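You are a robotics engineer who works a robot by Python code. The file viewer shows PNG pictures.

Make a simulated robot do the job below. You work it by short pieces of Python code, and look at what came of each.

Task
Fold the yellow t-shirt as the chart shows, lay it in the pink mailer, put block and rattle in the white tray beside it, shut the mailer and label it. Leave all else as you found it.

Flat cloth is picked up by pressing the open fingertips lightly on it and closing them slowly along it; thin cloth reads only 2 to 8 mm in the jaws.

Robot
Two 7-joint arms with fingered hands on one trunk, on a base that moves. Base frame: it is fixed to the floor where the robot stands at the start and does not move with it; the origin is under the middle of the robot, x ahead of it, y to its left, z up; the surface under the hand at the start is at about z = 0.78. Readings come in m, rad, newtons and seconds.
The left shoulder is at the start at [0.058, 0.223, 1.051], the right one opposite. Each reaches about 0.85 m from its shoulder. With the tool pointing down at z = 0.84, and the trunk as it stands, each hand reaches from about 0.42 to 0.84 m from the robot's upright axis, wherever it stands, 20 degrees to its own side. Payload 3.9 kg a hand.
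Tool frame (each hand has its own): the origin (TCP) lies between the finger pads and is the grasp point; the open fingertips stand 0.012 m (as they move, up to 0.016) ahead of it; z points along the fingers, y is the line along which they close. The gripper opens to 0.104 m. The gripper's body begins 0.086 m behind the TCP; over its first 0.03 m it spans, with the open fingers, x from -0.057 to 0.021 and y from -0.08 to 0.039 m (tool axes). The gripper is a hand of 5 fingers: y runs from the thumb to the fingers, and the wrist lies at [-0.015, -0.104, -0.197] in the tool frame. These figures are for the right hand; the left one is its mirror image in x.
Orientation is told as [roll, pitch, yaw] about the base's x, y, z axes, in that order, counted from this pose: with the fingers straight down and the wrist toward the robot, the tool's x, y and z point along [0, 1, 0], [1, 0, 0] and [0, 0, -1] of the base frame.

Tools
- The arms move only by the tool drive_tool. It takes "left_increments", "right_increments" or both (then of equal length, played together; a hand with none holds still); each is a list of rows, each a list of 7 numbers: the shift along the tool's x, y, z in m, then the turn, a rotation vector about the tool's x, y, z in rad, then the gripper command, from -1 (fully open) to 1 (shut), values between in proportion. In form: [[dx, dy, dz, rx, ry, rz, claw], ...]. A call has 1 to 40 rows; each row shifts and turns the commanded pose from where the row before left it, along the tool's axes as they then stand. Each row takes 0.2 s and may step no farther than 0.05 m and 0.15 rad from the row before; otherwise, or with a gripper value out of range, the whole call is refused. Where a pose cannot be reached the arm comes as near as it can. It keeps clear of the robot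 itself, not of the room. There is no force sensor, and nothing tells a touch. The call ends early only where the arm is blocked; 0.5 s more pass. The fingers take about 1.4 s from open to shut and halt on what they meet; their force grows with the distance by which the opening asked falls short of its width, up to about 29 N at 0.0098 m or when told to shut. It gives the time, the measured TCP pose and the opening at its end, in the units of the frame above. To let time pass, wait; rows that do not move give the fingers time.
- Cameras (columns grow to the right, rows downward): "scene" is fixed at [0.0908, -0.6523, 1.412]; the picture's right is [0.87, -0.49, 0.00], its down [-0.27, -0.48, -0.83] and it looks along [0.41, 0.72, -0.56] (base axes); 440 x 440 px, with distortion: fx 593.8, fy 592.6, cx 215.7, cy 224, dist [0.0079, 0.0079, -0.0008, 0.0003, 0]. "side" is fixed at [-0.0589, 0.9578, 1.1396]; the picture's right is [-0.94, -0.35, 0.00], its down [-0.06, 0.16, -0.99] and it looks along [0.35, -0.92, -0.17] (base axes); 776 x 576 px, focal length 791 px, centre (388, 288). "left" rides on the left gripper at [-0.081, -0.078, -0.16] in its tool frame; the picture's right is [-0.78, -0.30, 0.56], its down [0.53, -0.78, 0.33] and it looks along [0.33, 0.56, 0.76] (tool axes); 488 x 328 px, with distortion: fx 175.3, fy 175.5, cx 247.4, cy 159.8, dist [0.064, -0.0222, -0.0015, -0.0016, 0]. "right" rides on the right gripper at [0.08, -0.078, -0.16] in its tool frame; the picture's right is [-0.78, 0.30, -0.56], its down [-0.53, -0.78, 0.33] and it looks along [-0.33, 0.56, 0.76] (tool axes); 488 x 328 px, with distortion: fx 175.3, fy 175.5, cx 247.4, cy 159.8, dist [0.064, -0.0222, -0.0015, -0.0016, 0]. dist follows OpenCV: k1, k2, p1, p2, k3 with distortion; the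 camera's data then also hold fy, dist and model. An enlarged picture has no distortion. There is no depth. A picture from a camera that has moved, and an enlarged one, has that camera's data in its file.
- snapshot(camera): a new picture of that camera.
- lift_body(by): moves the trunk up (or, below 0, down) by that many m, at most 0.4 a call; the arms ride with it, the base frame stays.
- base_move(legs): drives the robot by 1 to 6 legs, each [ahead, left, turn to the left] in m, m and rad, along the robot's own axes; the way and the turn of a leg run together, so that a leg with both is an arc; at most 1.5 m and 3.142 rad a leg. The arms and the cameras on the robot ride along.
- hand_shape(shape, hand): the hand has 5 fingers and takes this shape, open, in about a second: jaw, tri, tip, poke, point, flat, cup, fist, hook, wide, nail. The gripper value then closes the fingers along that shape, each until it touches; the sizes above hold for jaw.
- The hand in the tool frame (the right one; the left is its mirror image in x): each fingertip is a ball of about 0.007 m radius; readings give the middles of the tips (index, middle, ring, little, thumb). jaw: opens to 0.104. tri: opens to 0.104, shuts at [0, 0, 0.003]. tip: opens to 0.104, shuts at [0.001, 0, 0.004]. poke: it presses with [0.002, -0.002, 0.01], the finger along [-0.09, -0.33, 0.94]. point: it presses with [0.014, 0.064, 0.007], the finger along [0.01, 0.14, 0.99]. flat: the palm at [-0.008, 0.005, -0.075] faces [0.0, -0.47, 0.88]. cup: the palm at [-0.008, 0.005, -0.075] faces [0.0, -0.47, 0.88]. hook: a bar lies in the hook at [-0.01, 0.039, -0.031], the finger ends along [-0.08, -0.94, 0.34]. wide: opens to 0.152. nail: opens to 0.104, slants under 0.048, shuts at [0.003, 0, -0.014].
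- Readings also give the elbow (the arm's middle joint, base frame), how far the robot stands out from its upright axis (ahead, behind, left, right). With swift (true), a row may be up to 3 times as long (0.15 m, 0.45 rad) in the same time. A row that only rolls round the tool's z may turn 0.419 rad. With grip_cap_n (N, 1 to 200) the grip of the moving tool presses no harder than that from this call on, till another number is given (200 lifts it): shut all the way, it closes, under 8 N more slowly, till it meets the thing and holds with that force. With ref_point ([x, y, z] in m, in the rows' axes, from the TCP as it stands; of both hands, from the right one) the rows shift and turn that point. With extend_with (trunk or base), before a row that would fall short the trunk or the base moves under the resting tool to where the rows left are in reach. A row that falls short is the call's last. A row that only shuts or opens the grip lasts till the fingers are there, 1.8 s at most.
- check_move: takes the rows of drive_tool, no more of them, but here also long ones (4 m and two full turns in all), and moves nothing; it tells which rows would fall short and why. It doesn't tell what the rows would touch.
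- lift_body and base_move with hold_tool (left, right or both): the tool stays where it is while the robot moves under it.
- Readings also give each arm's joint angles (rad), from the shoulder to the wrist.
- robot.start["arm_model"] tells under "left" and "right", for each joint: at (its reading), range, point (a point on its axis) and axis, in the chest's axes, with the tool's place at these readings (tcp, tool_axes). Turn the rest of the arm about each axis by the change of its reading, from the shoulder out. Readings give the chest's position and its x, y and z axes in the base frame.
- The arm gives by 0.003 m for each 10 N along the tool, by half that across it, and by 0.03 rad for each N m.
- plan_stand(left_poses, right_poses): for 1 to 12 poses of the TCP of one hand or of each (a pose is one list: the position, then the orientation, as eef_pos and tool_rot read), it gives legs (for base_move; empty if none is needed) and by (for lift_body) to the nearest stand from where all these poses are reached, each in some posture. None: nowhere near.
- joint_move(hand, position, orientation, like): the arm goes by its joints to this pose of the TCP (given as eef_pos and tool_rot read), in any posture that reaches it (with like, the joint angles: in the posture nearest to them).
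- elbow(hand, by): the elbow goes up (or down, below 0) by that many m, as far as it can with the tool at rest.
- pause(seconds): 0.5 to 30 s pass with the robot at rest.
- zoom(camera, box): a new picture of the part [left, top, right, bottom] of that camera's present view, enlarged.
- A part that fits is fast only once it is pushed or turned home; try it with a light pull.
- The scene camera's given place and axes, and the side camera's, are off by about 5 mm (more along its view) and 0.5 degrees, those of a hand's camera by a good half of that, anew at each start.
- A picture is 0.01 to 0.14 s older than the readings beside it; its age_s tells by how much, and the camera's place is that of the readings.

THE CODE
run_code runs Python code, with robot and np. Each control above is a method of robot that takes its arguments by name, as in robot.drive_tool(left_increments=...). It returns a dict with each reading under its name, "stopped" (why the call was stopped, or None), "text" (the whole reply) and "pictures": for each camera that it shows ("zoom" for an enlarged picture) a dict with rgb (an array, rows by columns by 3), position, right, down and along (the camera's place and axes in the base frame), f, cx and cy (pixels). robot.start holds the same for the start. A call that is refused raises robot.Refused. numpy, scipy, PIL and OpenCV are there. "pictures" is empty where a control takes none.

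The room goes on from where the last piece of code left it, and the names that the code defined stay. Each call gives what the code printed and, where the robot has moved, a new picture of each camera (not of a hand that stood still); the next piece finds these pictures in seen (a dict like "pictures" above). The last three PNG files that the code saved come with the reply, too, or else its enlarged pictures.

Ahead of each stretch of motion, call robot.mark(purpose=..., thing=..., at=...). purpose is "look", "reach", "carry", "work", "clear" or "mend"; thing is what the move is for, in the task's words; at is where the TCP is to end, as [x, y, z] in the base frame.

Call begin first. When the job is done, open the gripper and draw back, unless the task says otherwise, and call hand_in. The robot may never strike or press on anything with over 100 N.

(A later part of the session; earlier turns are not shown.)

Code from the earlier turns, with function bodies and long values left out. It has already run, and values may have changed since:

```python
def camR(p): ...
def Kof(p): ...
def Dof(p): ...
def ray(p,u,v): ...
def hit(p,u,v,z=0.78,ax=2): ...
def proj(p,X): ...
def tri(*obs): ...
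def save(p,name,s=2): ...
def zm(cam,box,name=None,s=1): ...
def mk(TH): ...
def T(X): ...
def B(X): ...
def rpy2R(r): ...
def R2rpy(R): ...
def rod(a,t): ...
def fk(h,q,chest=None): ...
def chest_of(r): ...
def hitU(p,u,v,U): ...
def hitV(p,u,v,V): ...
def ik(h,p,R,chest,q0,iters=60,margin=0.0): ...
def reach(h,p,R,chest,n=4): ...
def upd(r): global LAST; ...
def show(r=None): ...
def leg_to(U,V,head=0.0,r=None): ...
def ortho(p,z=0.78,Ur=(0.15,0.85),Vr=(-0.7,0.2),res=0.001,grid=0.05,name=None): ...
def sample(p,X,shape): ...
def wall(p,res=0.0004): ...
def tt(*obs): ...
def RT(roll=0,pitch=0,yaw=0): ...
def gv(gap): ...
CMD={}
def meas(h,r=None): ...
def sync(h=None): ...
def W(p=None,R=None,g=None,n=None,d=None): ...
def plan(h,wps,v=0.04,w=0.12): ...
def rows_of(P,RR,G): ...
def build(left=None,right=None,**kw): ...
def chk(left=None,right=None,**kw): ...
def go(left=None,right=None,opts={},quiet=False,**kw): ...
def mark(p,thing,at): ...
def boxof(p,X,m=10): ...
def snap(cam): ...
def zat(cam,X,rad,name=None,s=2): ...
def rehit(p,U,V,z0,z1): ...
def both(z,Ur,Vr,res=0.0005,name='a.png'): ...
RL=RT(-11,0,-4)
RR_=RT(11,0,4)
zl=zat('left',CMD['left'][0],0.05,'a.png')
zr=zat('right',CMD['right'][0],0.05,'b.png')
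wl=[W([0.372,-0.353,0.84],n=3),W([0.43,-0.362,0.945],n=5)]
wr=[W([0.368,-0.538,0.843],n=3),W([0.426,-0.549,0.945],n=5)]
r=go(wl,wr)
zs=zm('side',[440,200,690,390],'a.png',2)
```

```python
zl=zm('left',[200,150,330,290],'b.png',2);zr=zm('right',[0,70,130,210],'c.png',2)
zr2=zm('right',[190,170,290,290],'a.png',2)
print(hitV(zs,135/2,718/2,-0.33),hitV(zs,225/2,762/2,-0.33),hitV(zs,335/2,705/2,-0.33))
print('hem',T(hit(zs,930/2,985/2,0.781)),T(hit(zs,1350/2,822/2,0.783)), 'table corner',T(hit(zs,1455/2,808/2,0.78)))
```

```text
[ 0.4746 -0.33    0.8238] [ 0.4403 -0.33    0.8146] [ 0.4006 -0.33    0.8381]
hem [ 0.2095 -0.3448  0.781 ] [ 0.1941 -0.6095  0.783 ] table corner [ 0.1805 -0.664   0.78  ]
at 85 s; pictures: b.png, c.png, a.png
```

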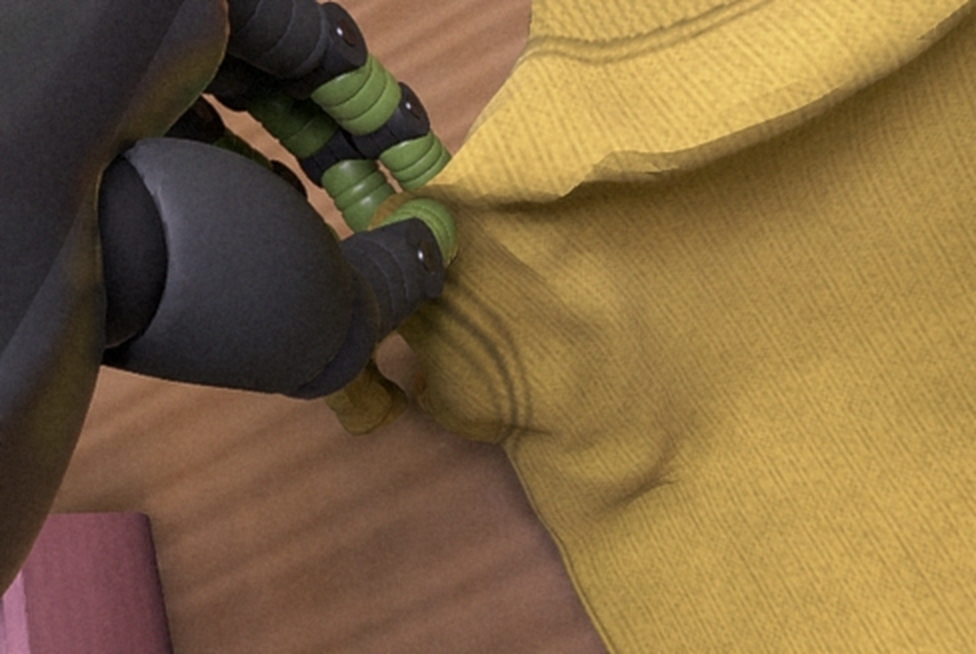

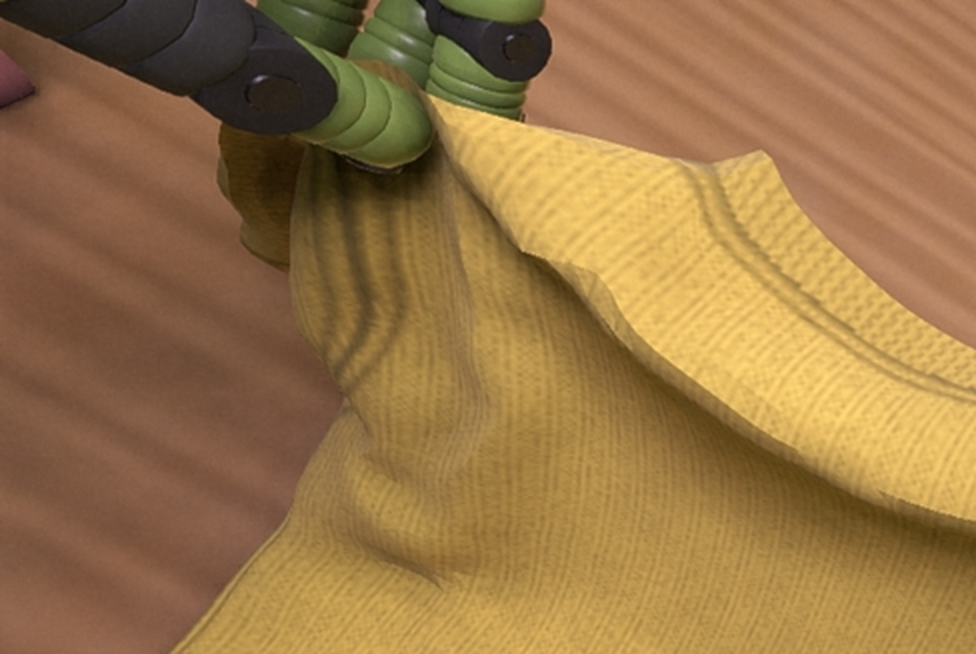

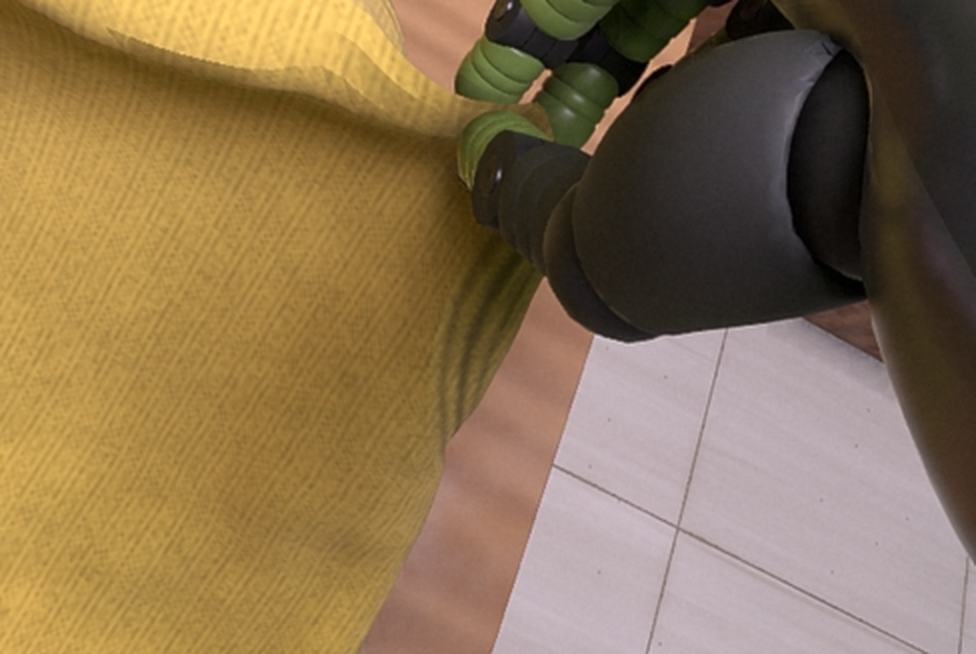

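```python
wl=[W([0.46,-0.33,0.905],n=3),W([0.522,-0.418,0.828],n=6),W([0.55,-0.36,0.80],n=5),W([0.553,-0.352,0.796],n=2)]
wr=[W([0.44,-0.51,0.945],n=3),W([0.478,-0.582,0.903],n=6),W([0.545,-0.543,0.812],n=5),W([0.553,-0.538,0.798],n=2)]
pl=chk(wl,wr)
r=go(wl,wr)
zs=zm('side',[410,230,680,390],'b.png',2)
both(0.787,(0.15,0.65),(-0.70,-0.2))
```

```text
left_increments 16 max 0.028 0.0
right_increments 16 max 0.0296 0.0
every row is in reach
left fingertips at the last pose, as now bent (base frame): [[0.407, -0.529, 0.794], [0.413, -0.514, 0.792], [0.417, -0.496, 0.79], [0.426, -0.482, 0.8], [0.396, -0.518, 0.795]]
right fingertips at the last pose, as now bent (base frame): [[0.348, -0.691, 0.795], [0.343, -0.707, 0.793], [0.335, -0.721, 0.791], [0.332, -0.739, 0.801], [0.334, -0.694, 0.796]]
left at [ 0.5533 -0.3523  0.7955] err [ 0.0003 -0.0003 -0.0005] rot err [ 0.0021  0.0019 -0.0056] gap 0.003 elb [ 0.2106 -0.1304  1.077 ]
right at [ 0.553  -0.5389  0.7974] err [ 0.     -0.0009 -0.0006] rot err [-0.0021  0.0019 -0.0022] gap 0.0048 elb [ 0.1711 -0.7026  1.046 ]
at 89 s; pictures: scene, right, left, side, b.png, a.png
```

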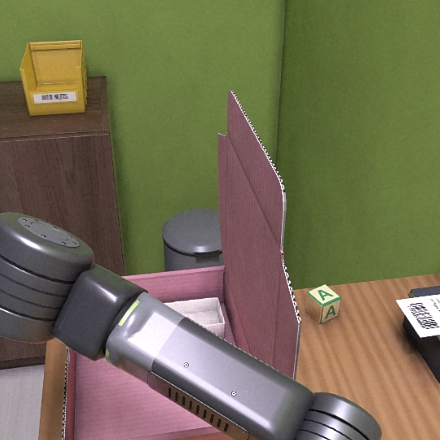

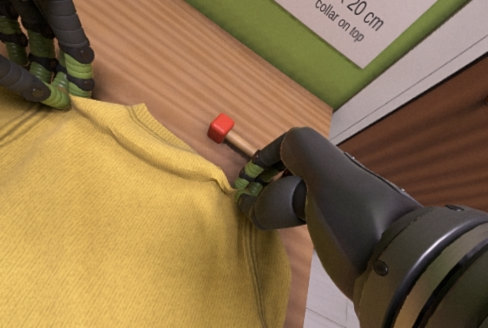

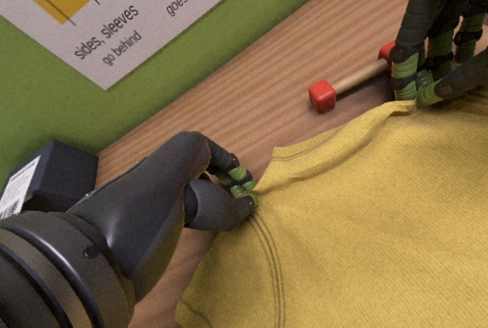

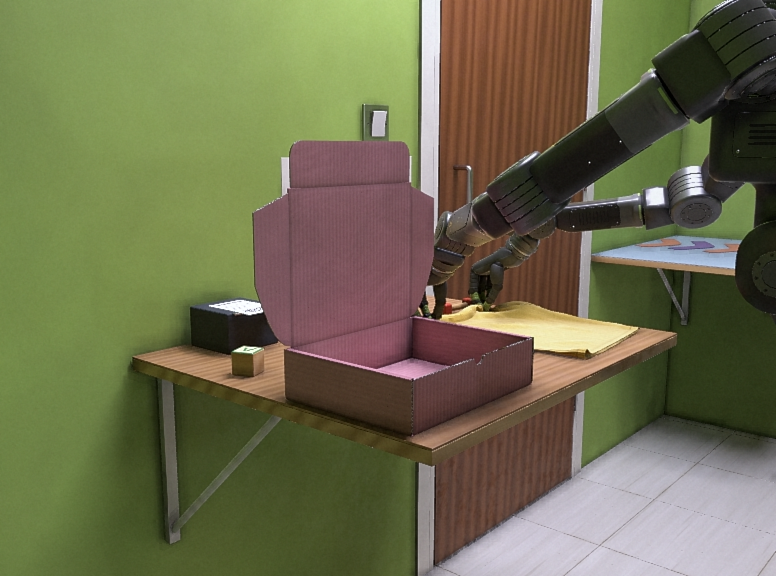

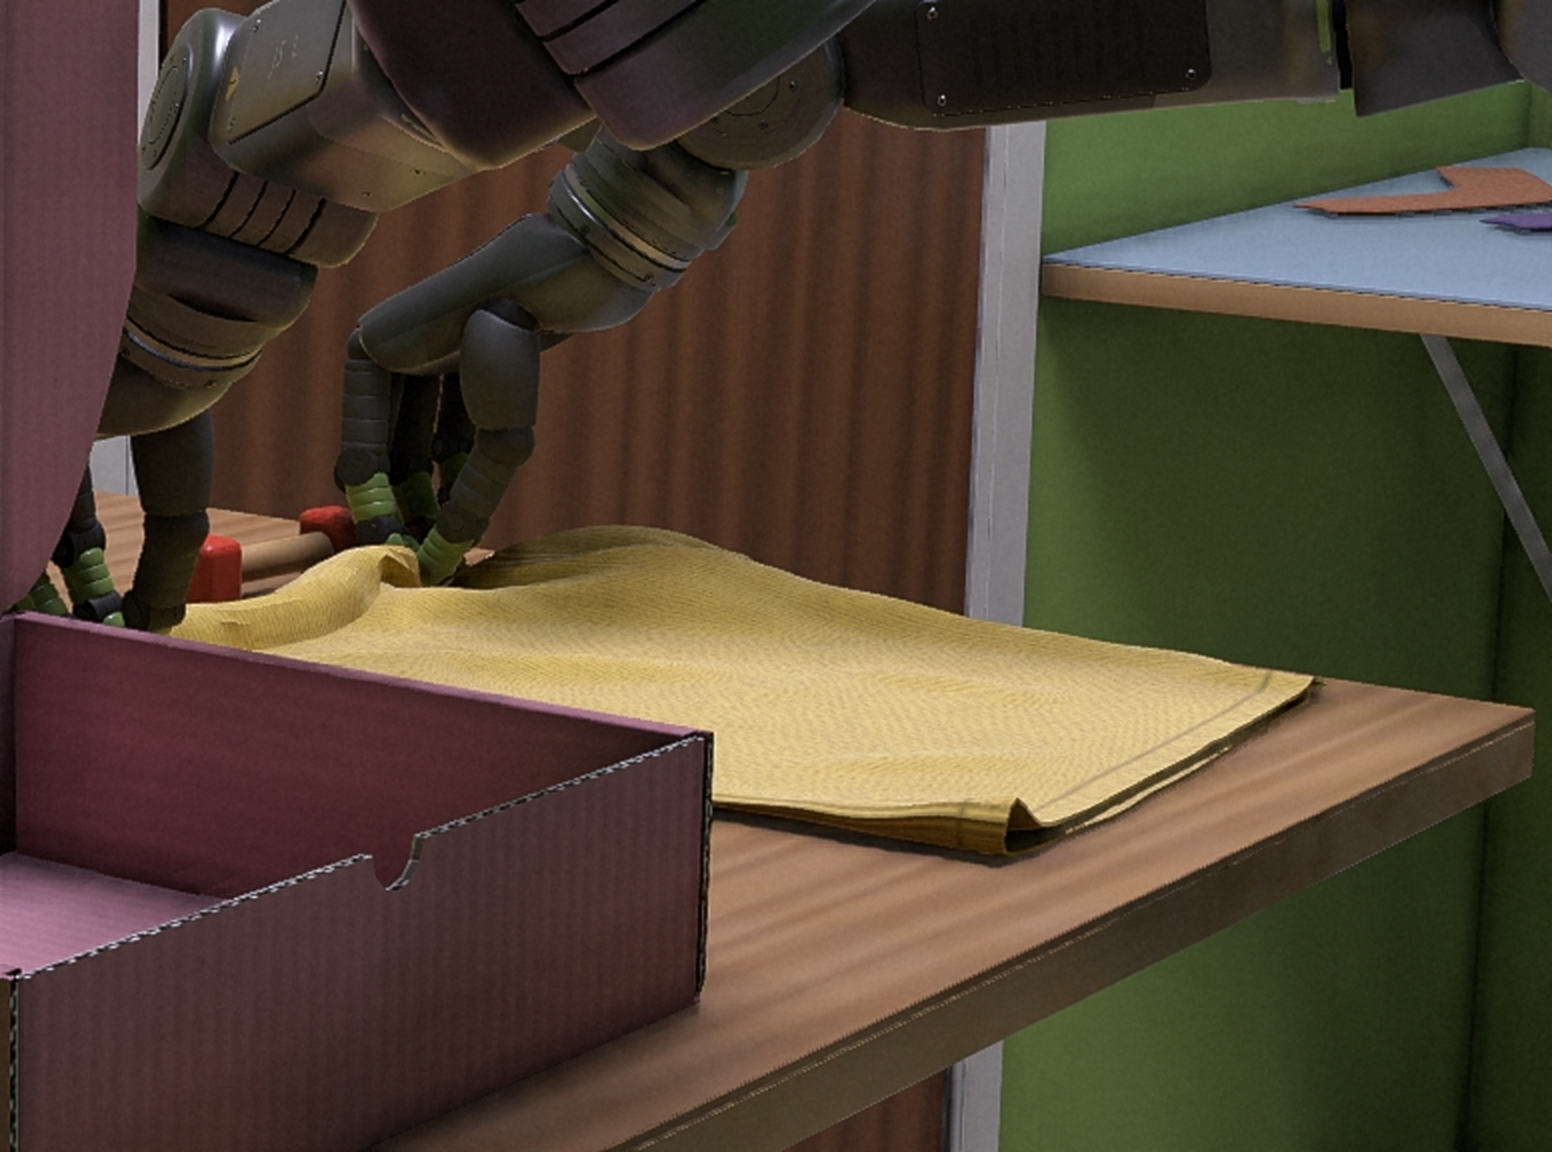

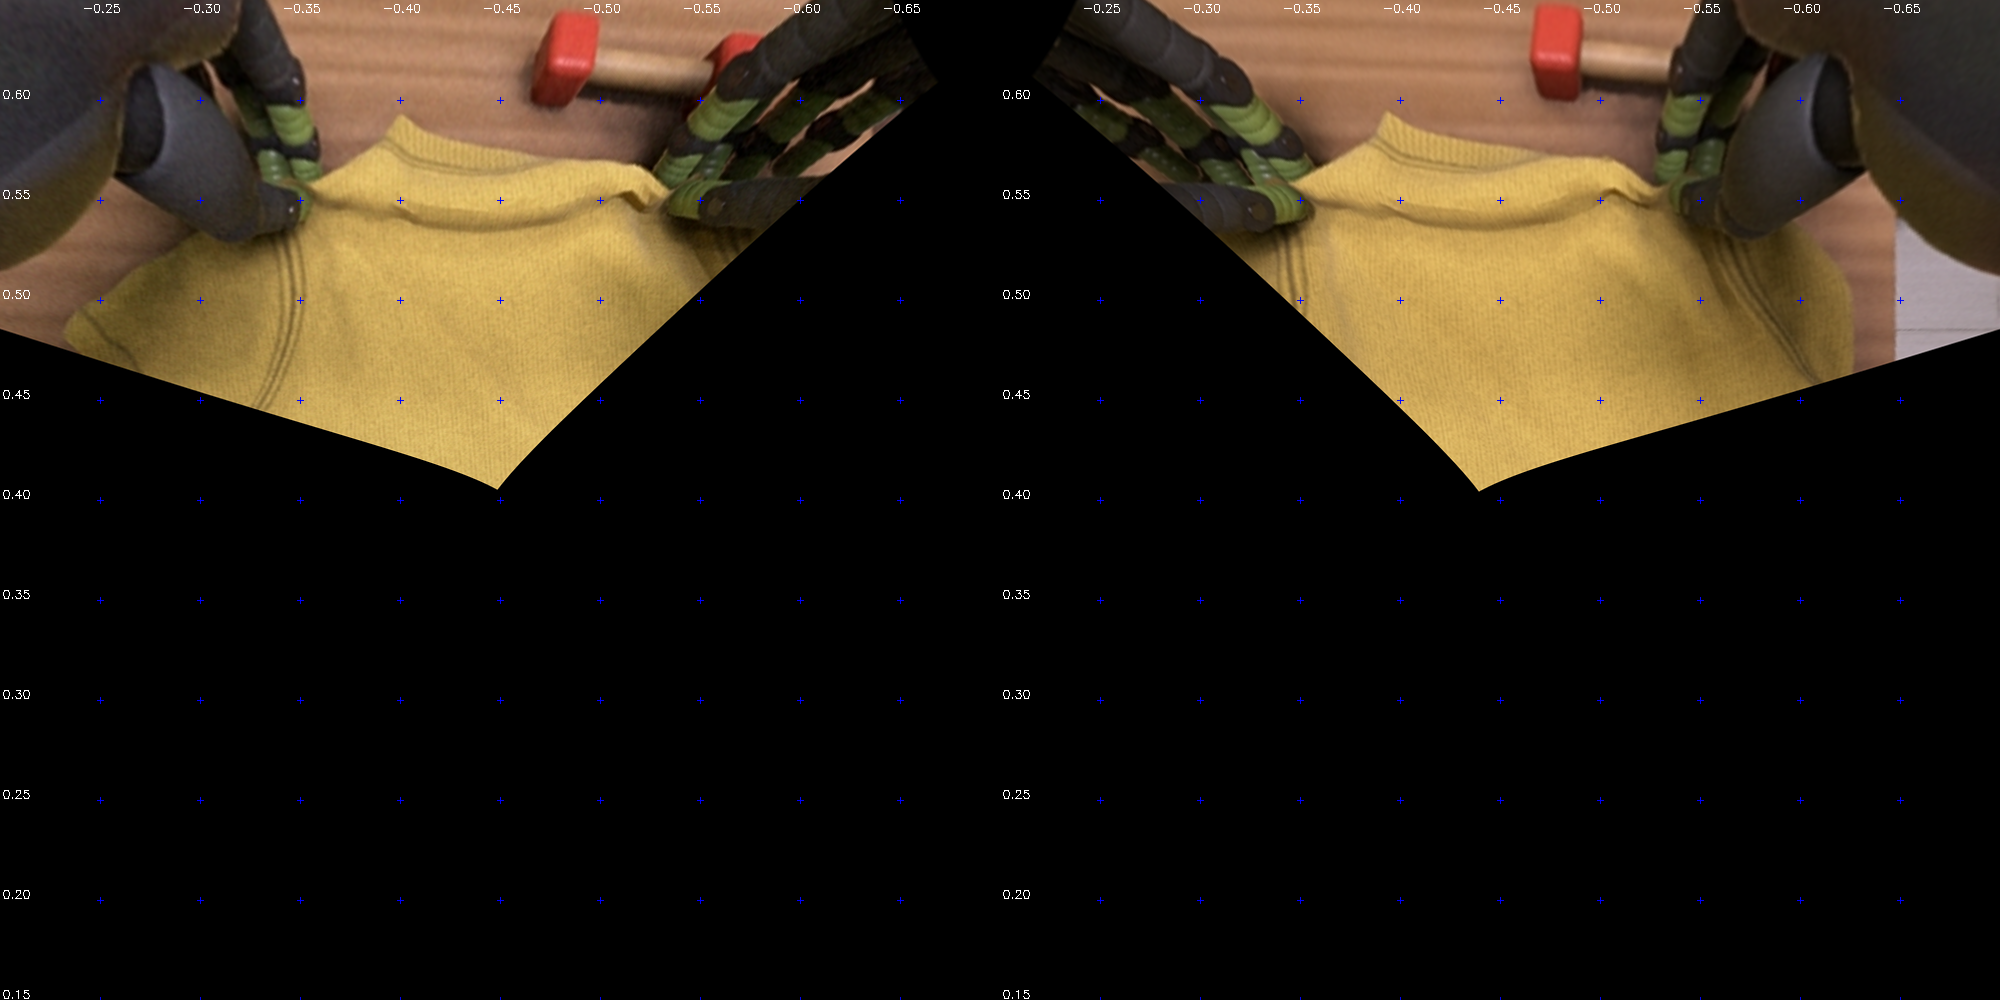

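```python
mark('reach','right side of the yellow t-shirt',[0.47,-0.62,0.80])
wl=[W(g=gv(0.022),n=3),W([0.548,-0.355,0.84],RT(-5,0,0),n=3),W([0.30,-0.42,0.97],RT(0,0,-55),gv(0.04),n=9)]
wr=[W(g=gv(0.022),n=3),W([0.546,-0.54,0.84],n=3),W([0.47,-0.66,0.93],RT(0,0,40),gv(0.05),n=9)]
pl=chk(wl,wr)
r=go(wl,wr)
both(0.787,(0.15,0.65),(-0.70,-0.2))
zs=zm('side',[410,230,680,390],'b.png',2)
```

```text
left_increments 15 max 0.0489 0.107
right_increments 15 max 0.0264 0.073
every row is in reach
left fingertips at the last pose, as now bent (base frame): [[0.137, -0.506, 0.966], [0.152, -0.5, 0.967], [0.167, -0.492, 0.969], [0.182, -0.49, 0.982], [0.138, -0.493, 0.969]]
right fingertips at the last pose, as now bent (base frame): [[0.224, -0.773, 0.926], [0.229, -0.789, 0.927], [0.231, -0.805, 0.928], [0.238, -0.819, 0.941], [0.214, -0.783, 0.929]]
left at [ 0.2989 -0.421   0.9701] err [-0.0011 -0.001   0.0001] rot err [0.0036 0.0001 0.0015] gap 0.0389 elb [ 0.211  -0.0282  1.133 ]
right at [ 0.4698 -0.6618  0.9298] err [-0.0002 -0.0018 -0.0002] rot err [0.0025 0.0047 0.0004] gap 0.0488 elb [ 0.1154 -0.8459  1.108 ]
at 94 s; pictures: scene, right, left, side, a.png, b.png
```

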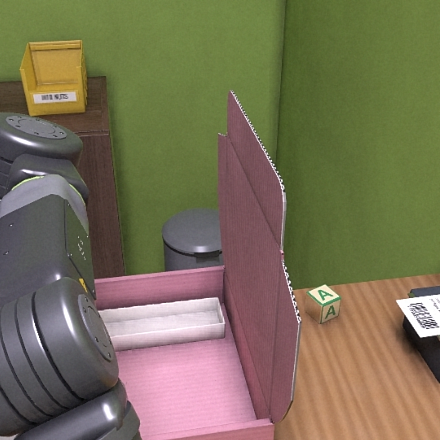

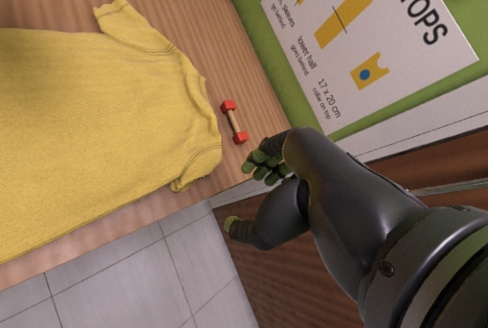

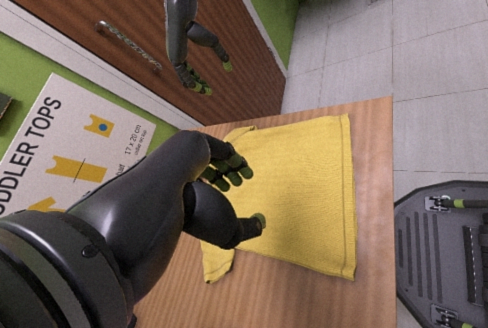

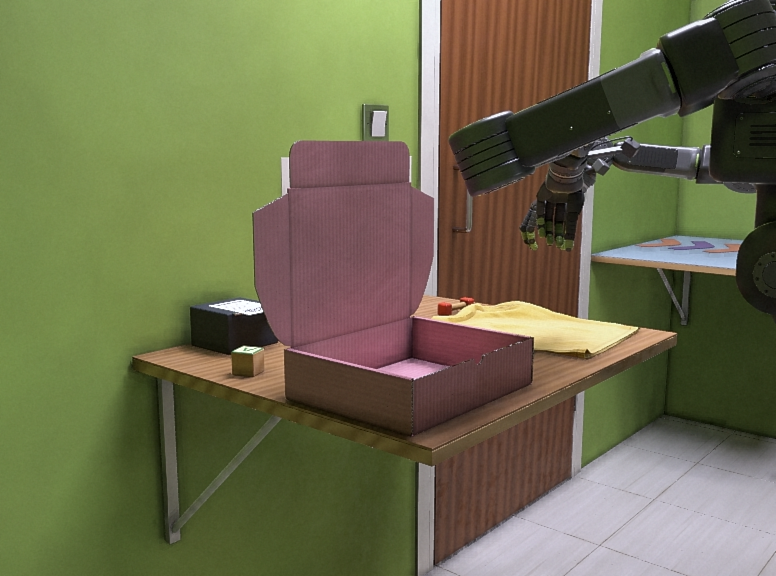

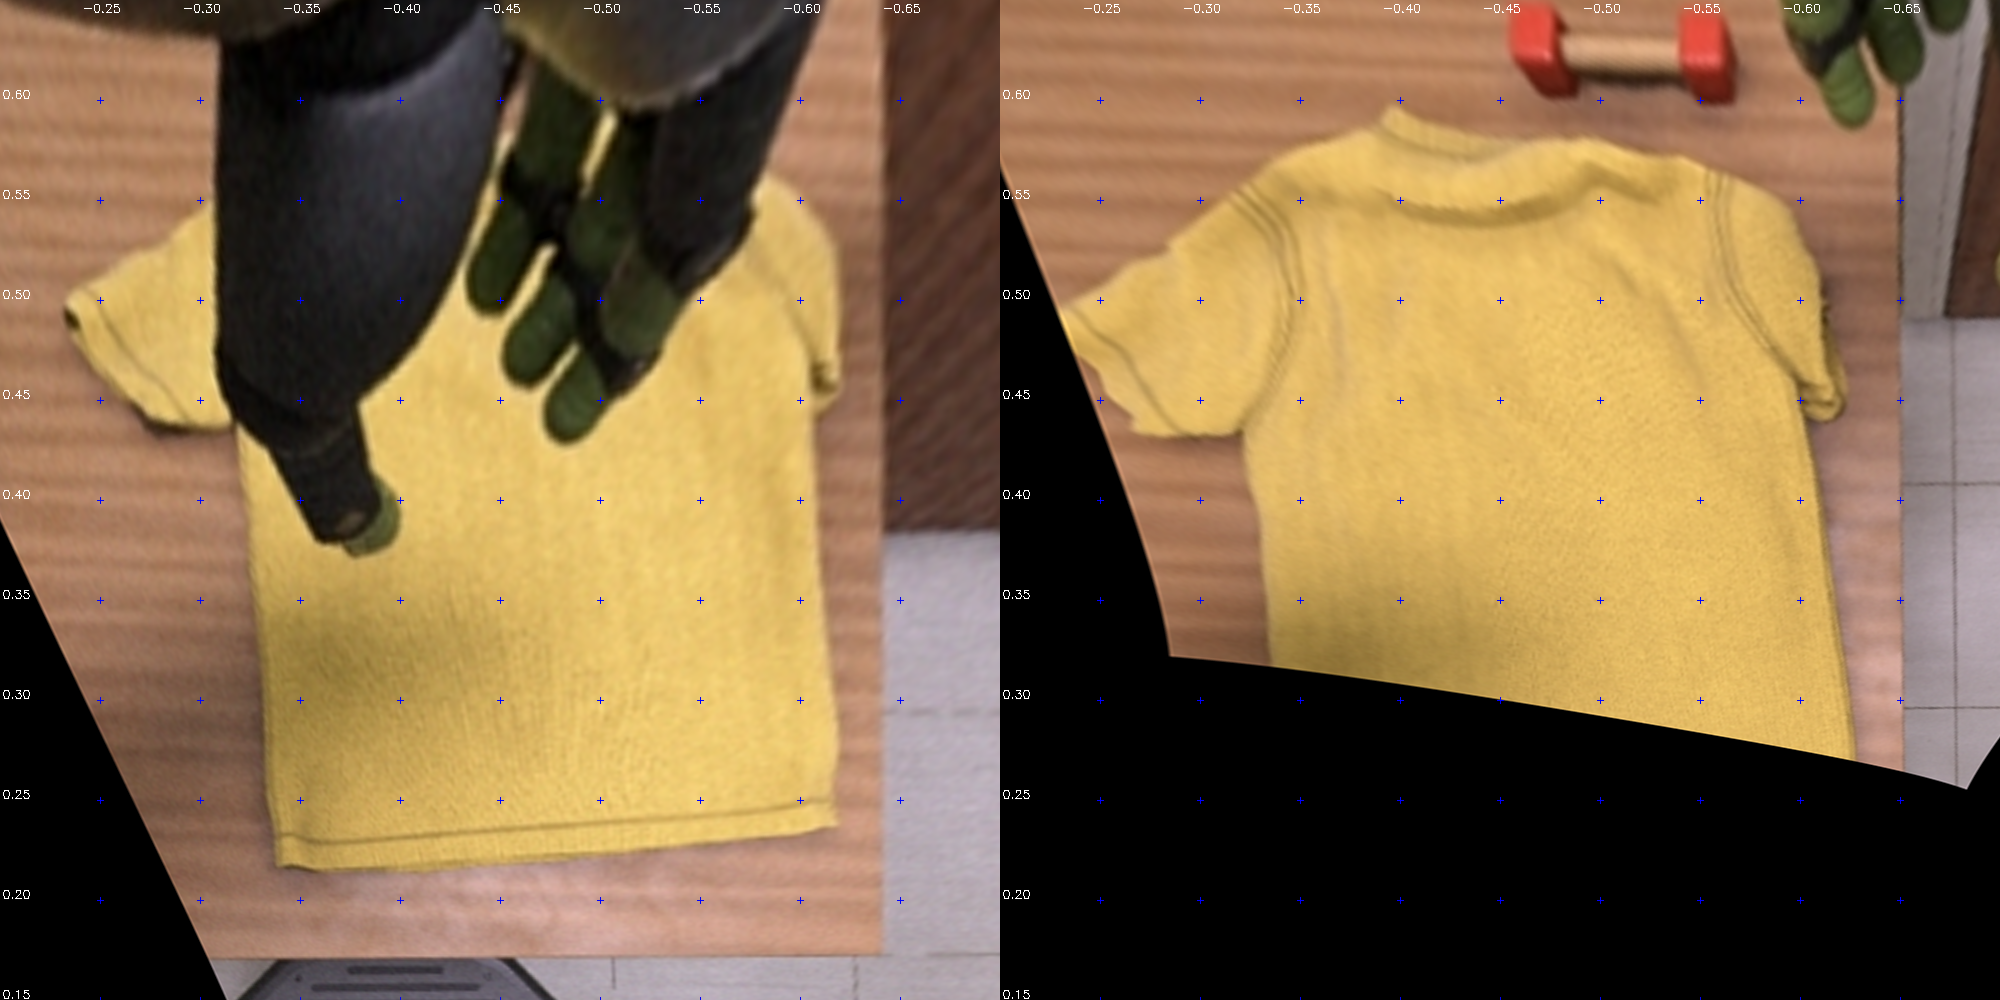

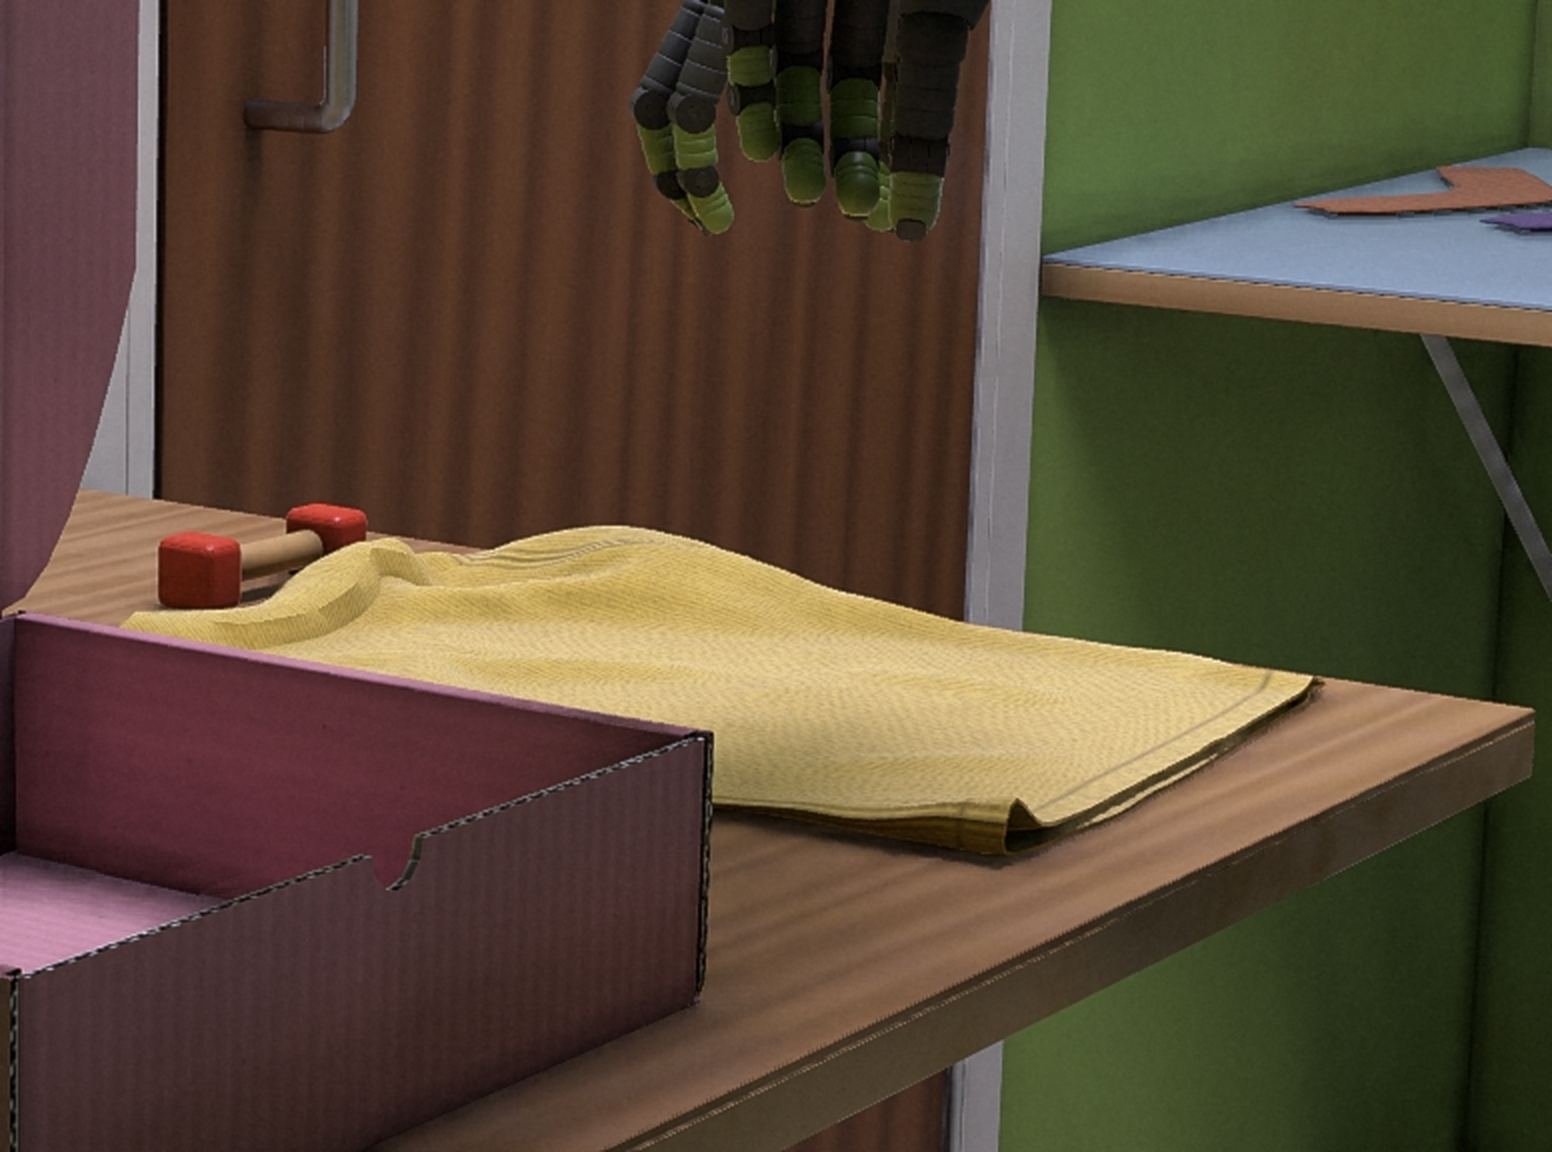

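```python
zr=zm('right',[150,115,245,205],'a.png',3)
zl=zm('left',[205,105,285,165],'b.png',3)
zr2=zm('right',[140,35,240,135],'c.png',3)
```

```text
at 94 s; pictures: a.png, b.png, c.png
```

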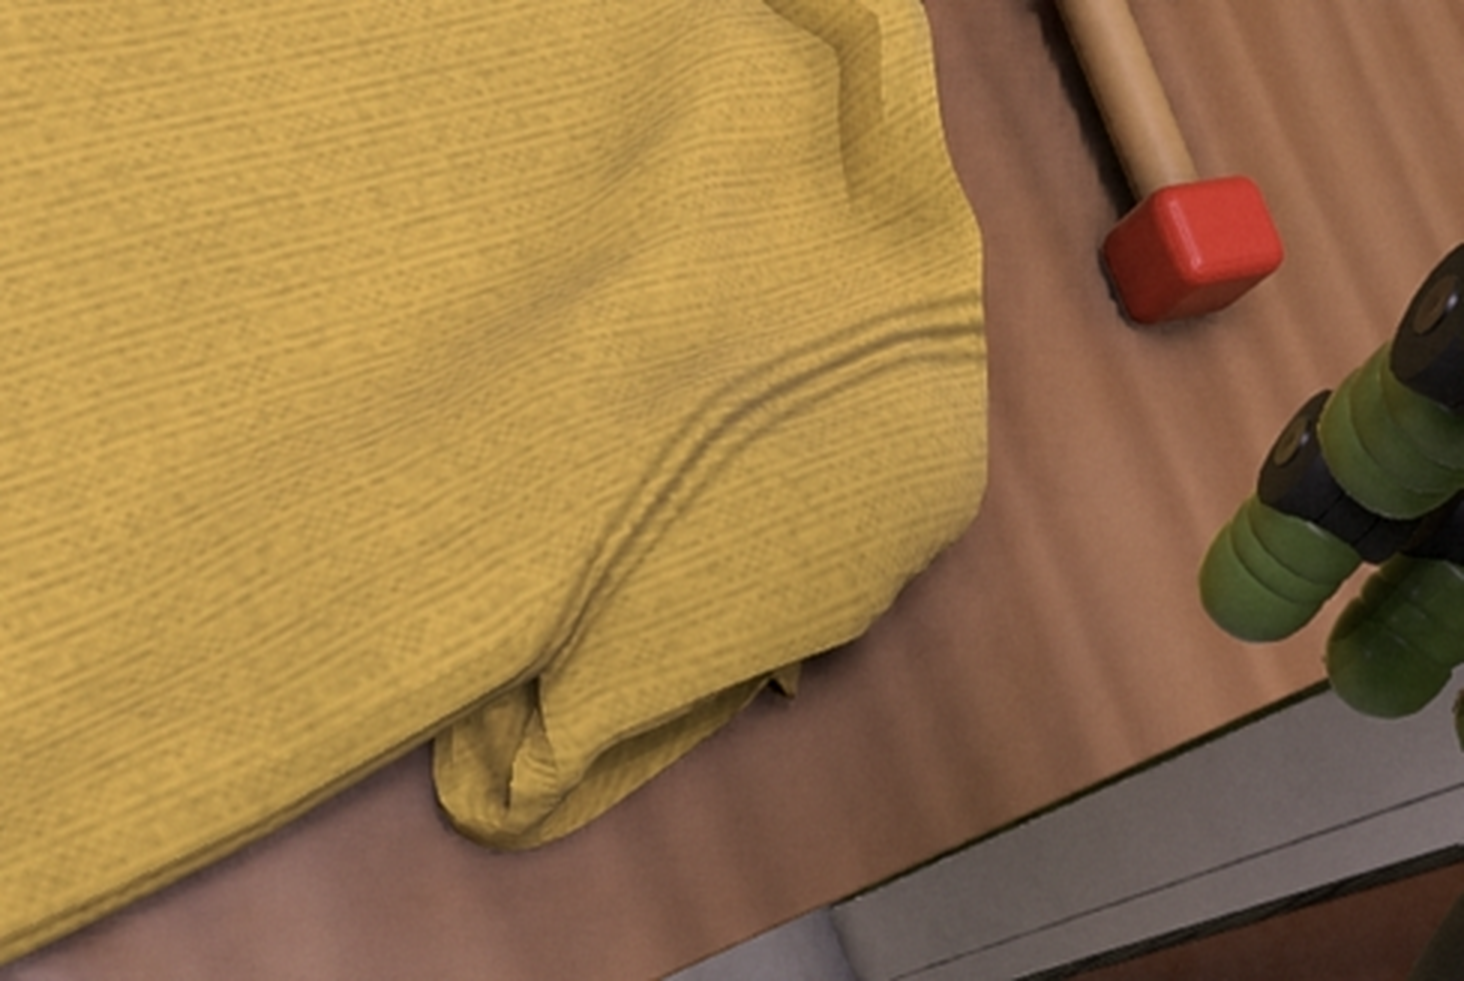

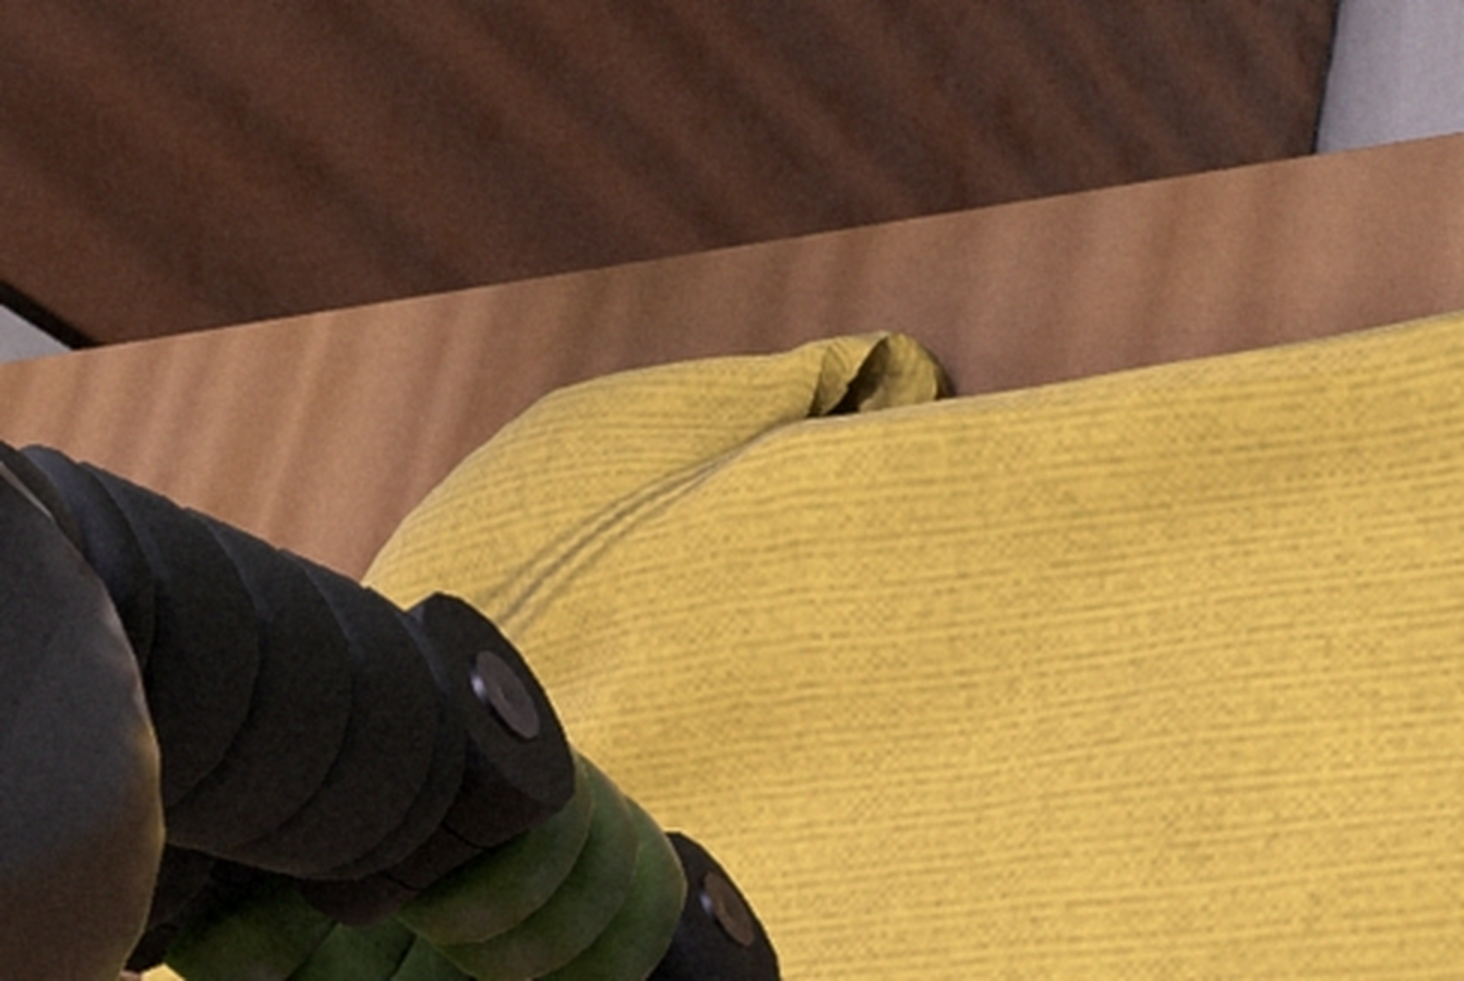

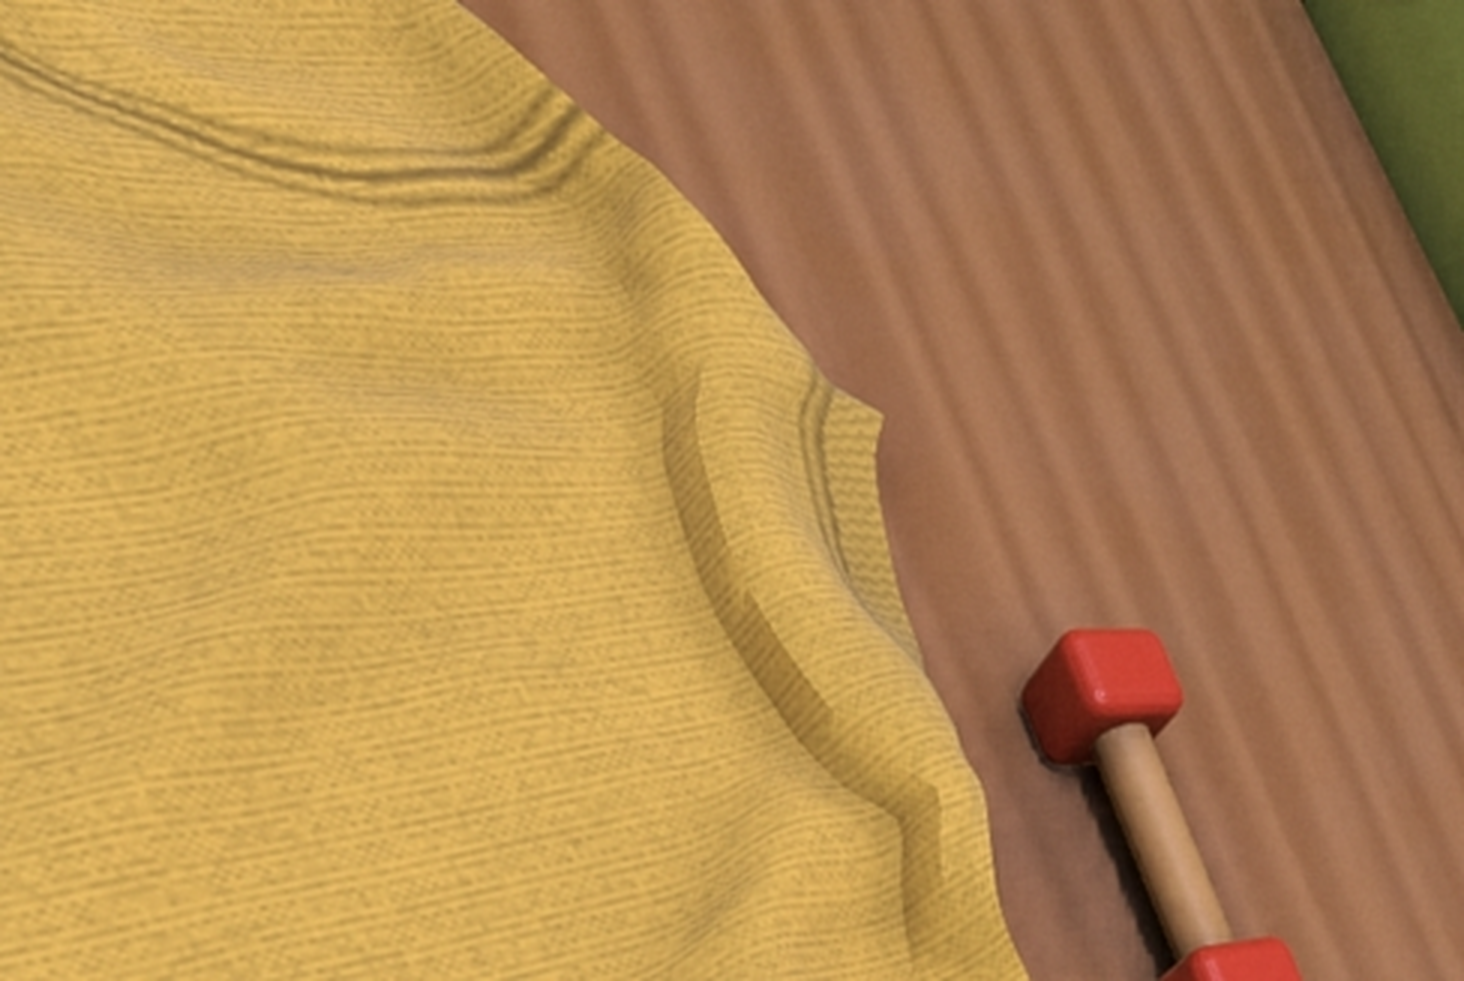

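```python
print('armpit',tt((zr,542/3,672/3),(zl,790/3,422/3)))
print('underarm',tt((zr,512/3,803/3),(zl,890/3,335/3)))
print('roll corner',tt((zr,865/3,632/3),(zl,555/3,392/3)))
for uv,z in [((520,850),0.783),((770,685),0.783),((795,697),0.783),((590,760),0.80),((730,680),0.80),((865,632),0.80),((985,505),0.797),((985,325),0.792),((740,410),0.805)]: print(uv,T(hit(zr,uv[0]/3,uv[1]/3,z)))
print('top',hitV(zs,615/2,527/2,-0.59))
```

```text
armpit (array([ 0.4606, -0.5992,  0.7957]), [0.0024, 0.0024])
underarm (array([ 0.4503, -0.6166,  0.7895]), [0.0013, 0.0013])
roll corner (array([ 0.5136, -0.6099,  0.7957]), [0.0022, 0.0022])
(520, 850) [ 0.4496 -0.6239  0.783 ]
(770, 685) [ 0.4976 -0.6127  0.783 ]
(795, 697) [ 0.501  -0.6161  0.783 ]
(590, 760) [ 0.4588 -0.6164  0.8   ]
(730, 680) [ 0.484  -0.6119  0.8   ]
(865, 632) [ 0.5091 -0.6117  0.8   ]
(985, 505) [ 0.5424 -0.5965  0.797 ]
(985, 325) [ 0.5614 -0.5622  0.792 ]
(740, 410) [ 0.5011 -0.5704  0.805 ]
top [ 0.5055 -0.59    0.8149]
at 94 s; pictures: none, as the robot has not moved
```

```python
mark('mend','right sleeve of the yellow t-shirt',[0.512,-0.597,0.803])
wr=[W([0.512,-0.60,0.84],RT(0,0,78),gv(0.04),n=6),W([0.512,-0.597,0.8025],n=3),W(g=1,n=6),W(n=1),W([0.512,-0.585,0.865],n=5)]
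r=go(None,wr)
print(r['right_fingertips'])
zr=zat('right',[0.50,-0.59,0.82],0.08,'a.png');zl=zat('left',[0.50,-0.59,0.82],0.08,'b.png');zs=zm('side',[430,240,590,360],'c.png',1)
```

```text
right at [ 0.5117 -0.5862  0.8639] err [-0.0003 -0.0012 -0.0011] rot err [-0.0034  0.0079 -0.0018] gap 0.0081 elb [ 0.2066 -0.7302  1.106 ]
[[0.006, 0.01, 0.0037], [-0.0108, 0.0088, 0.0024], [-0.0278, 0.006, 0.0004], [-0.043, 0.0077, -0.0114], [0.0023, -0.0057, 0.0014]]
at 100 s; pictures: scene, right, side, a.png, b.png, c.png
```

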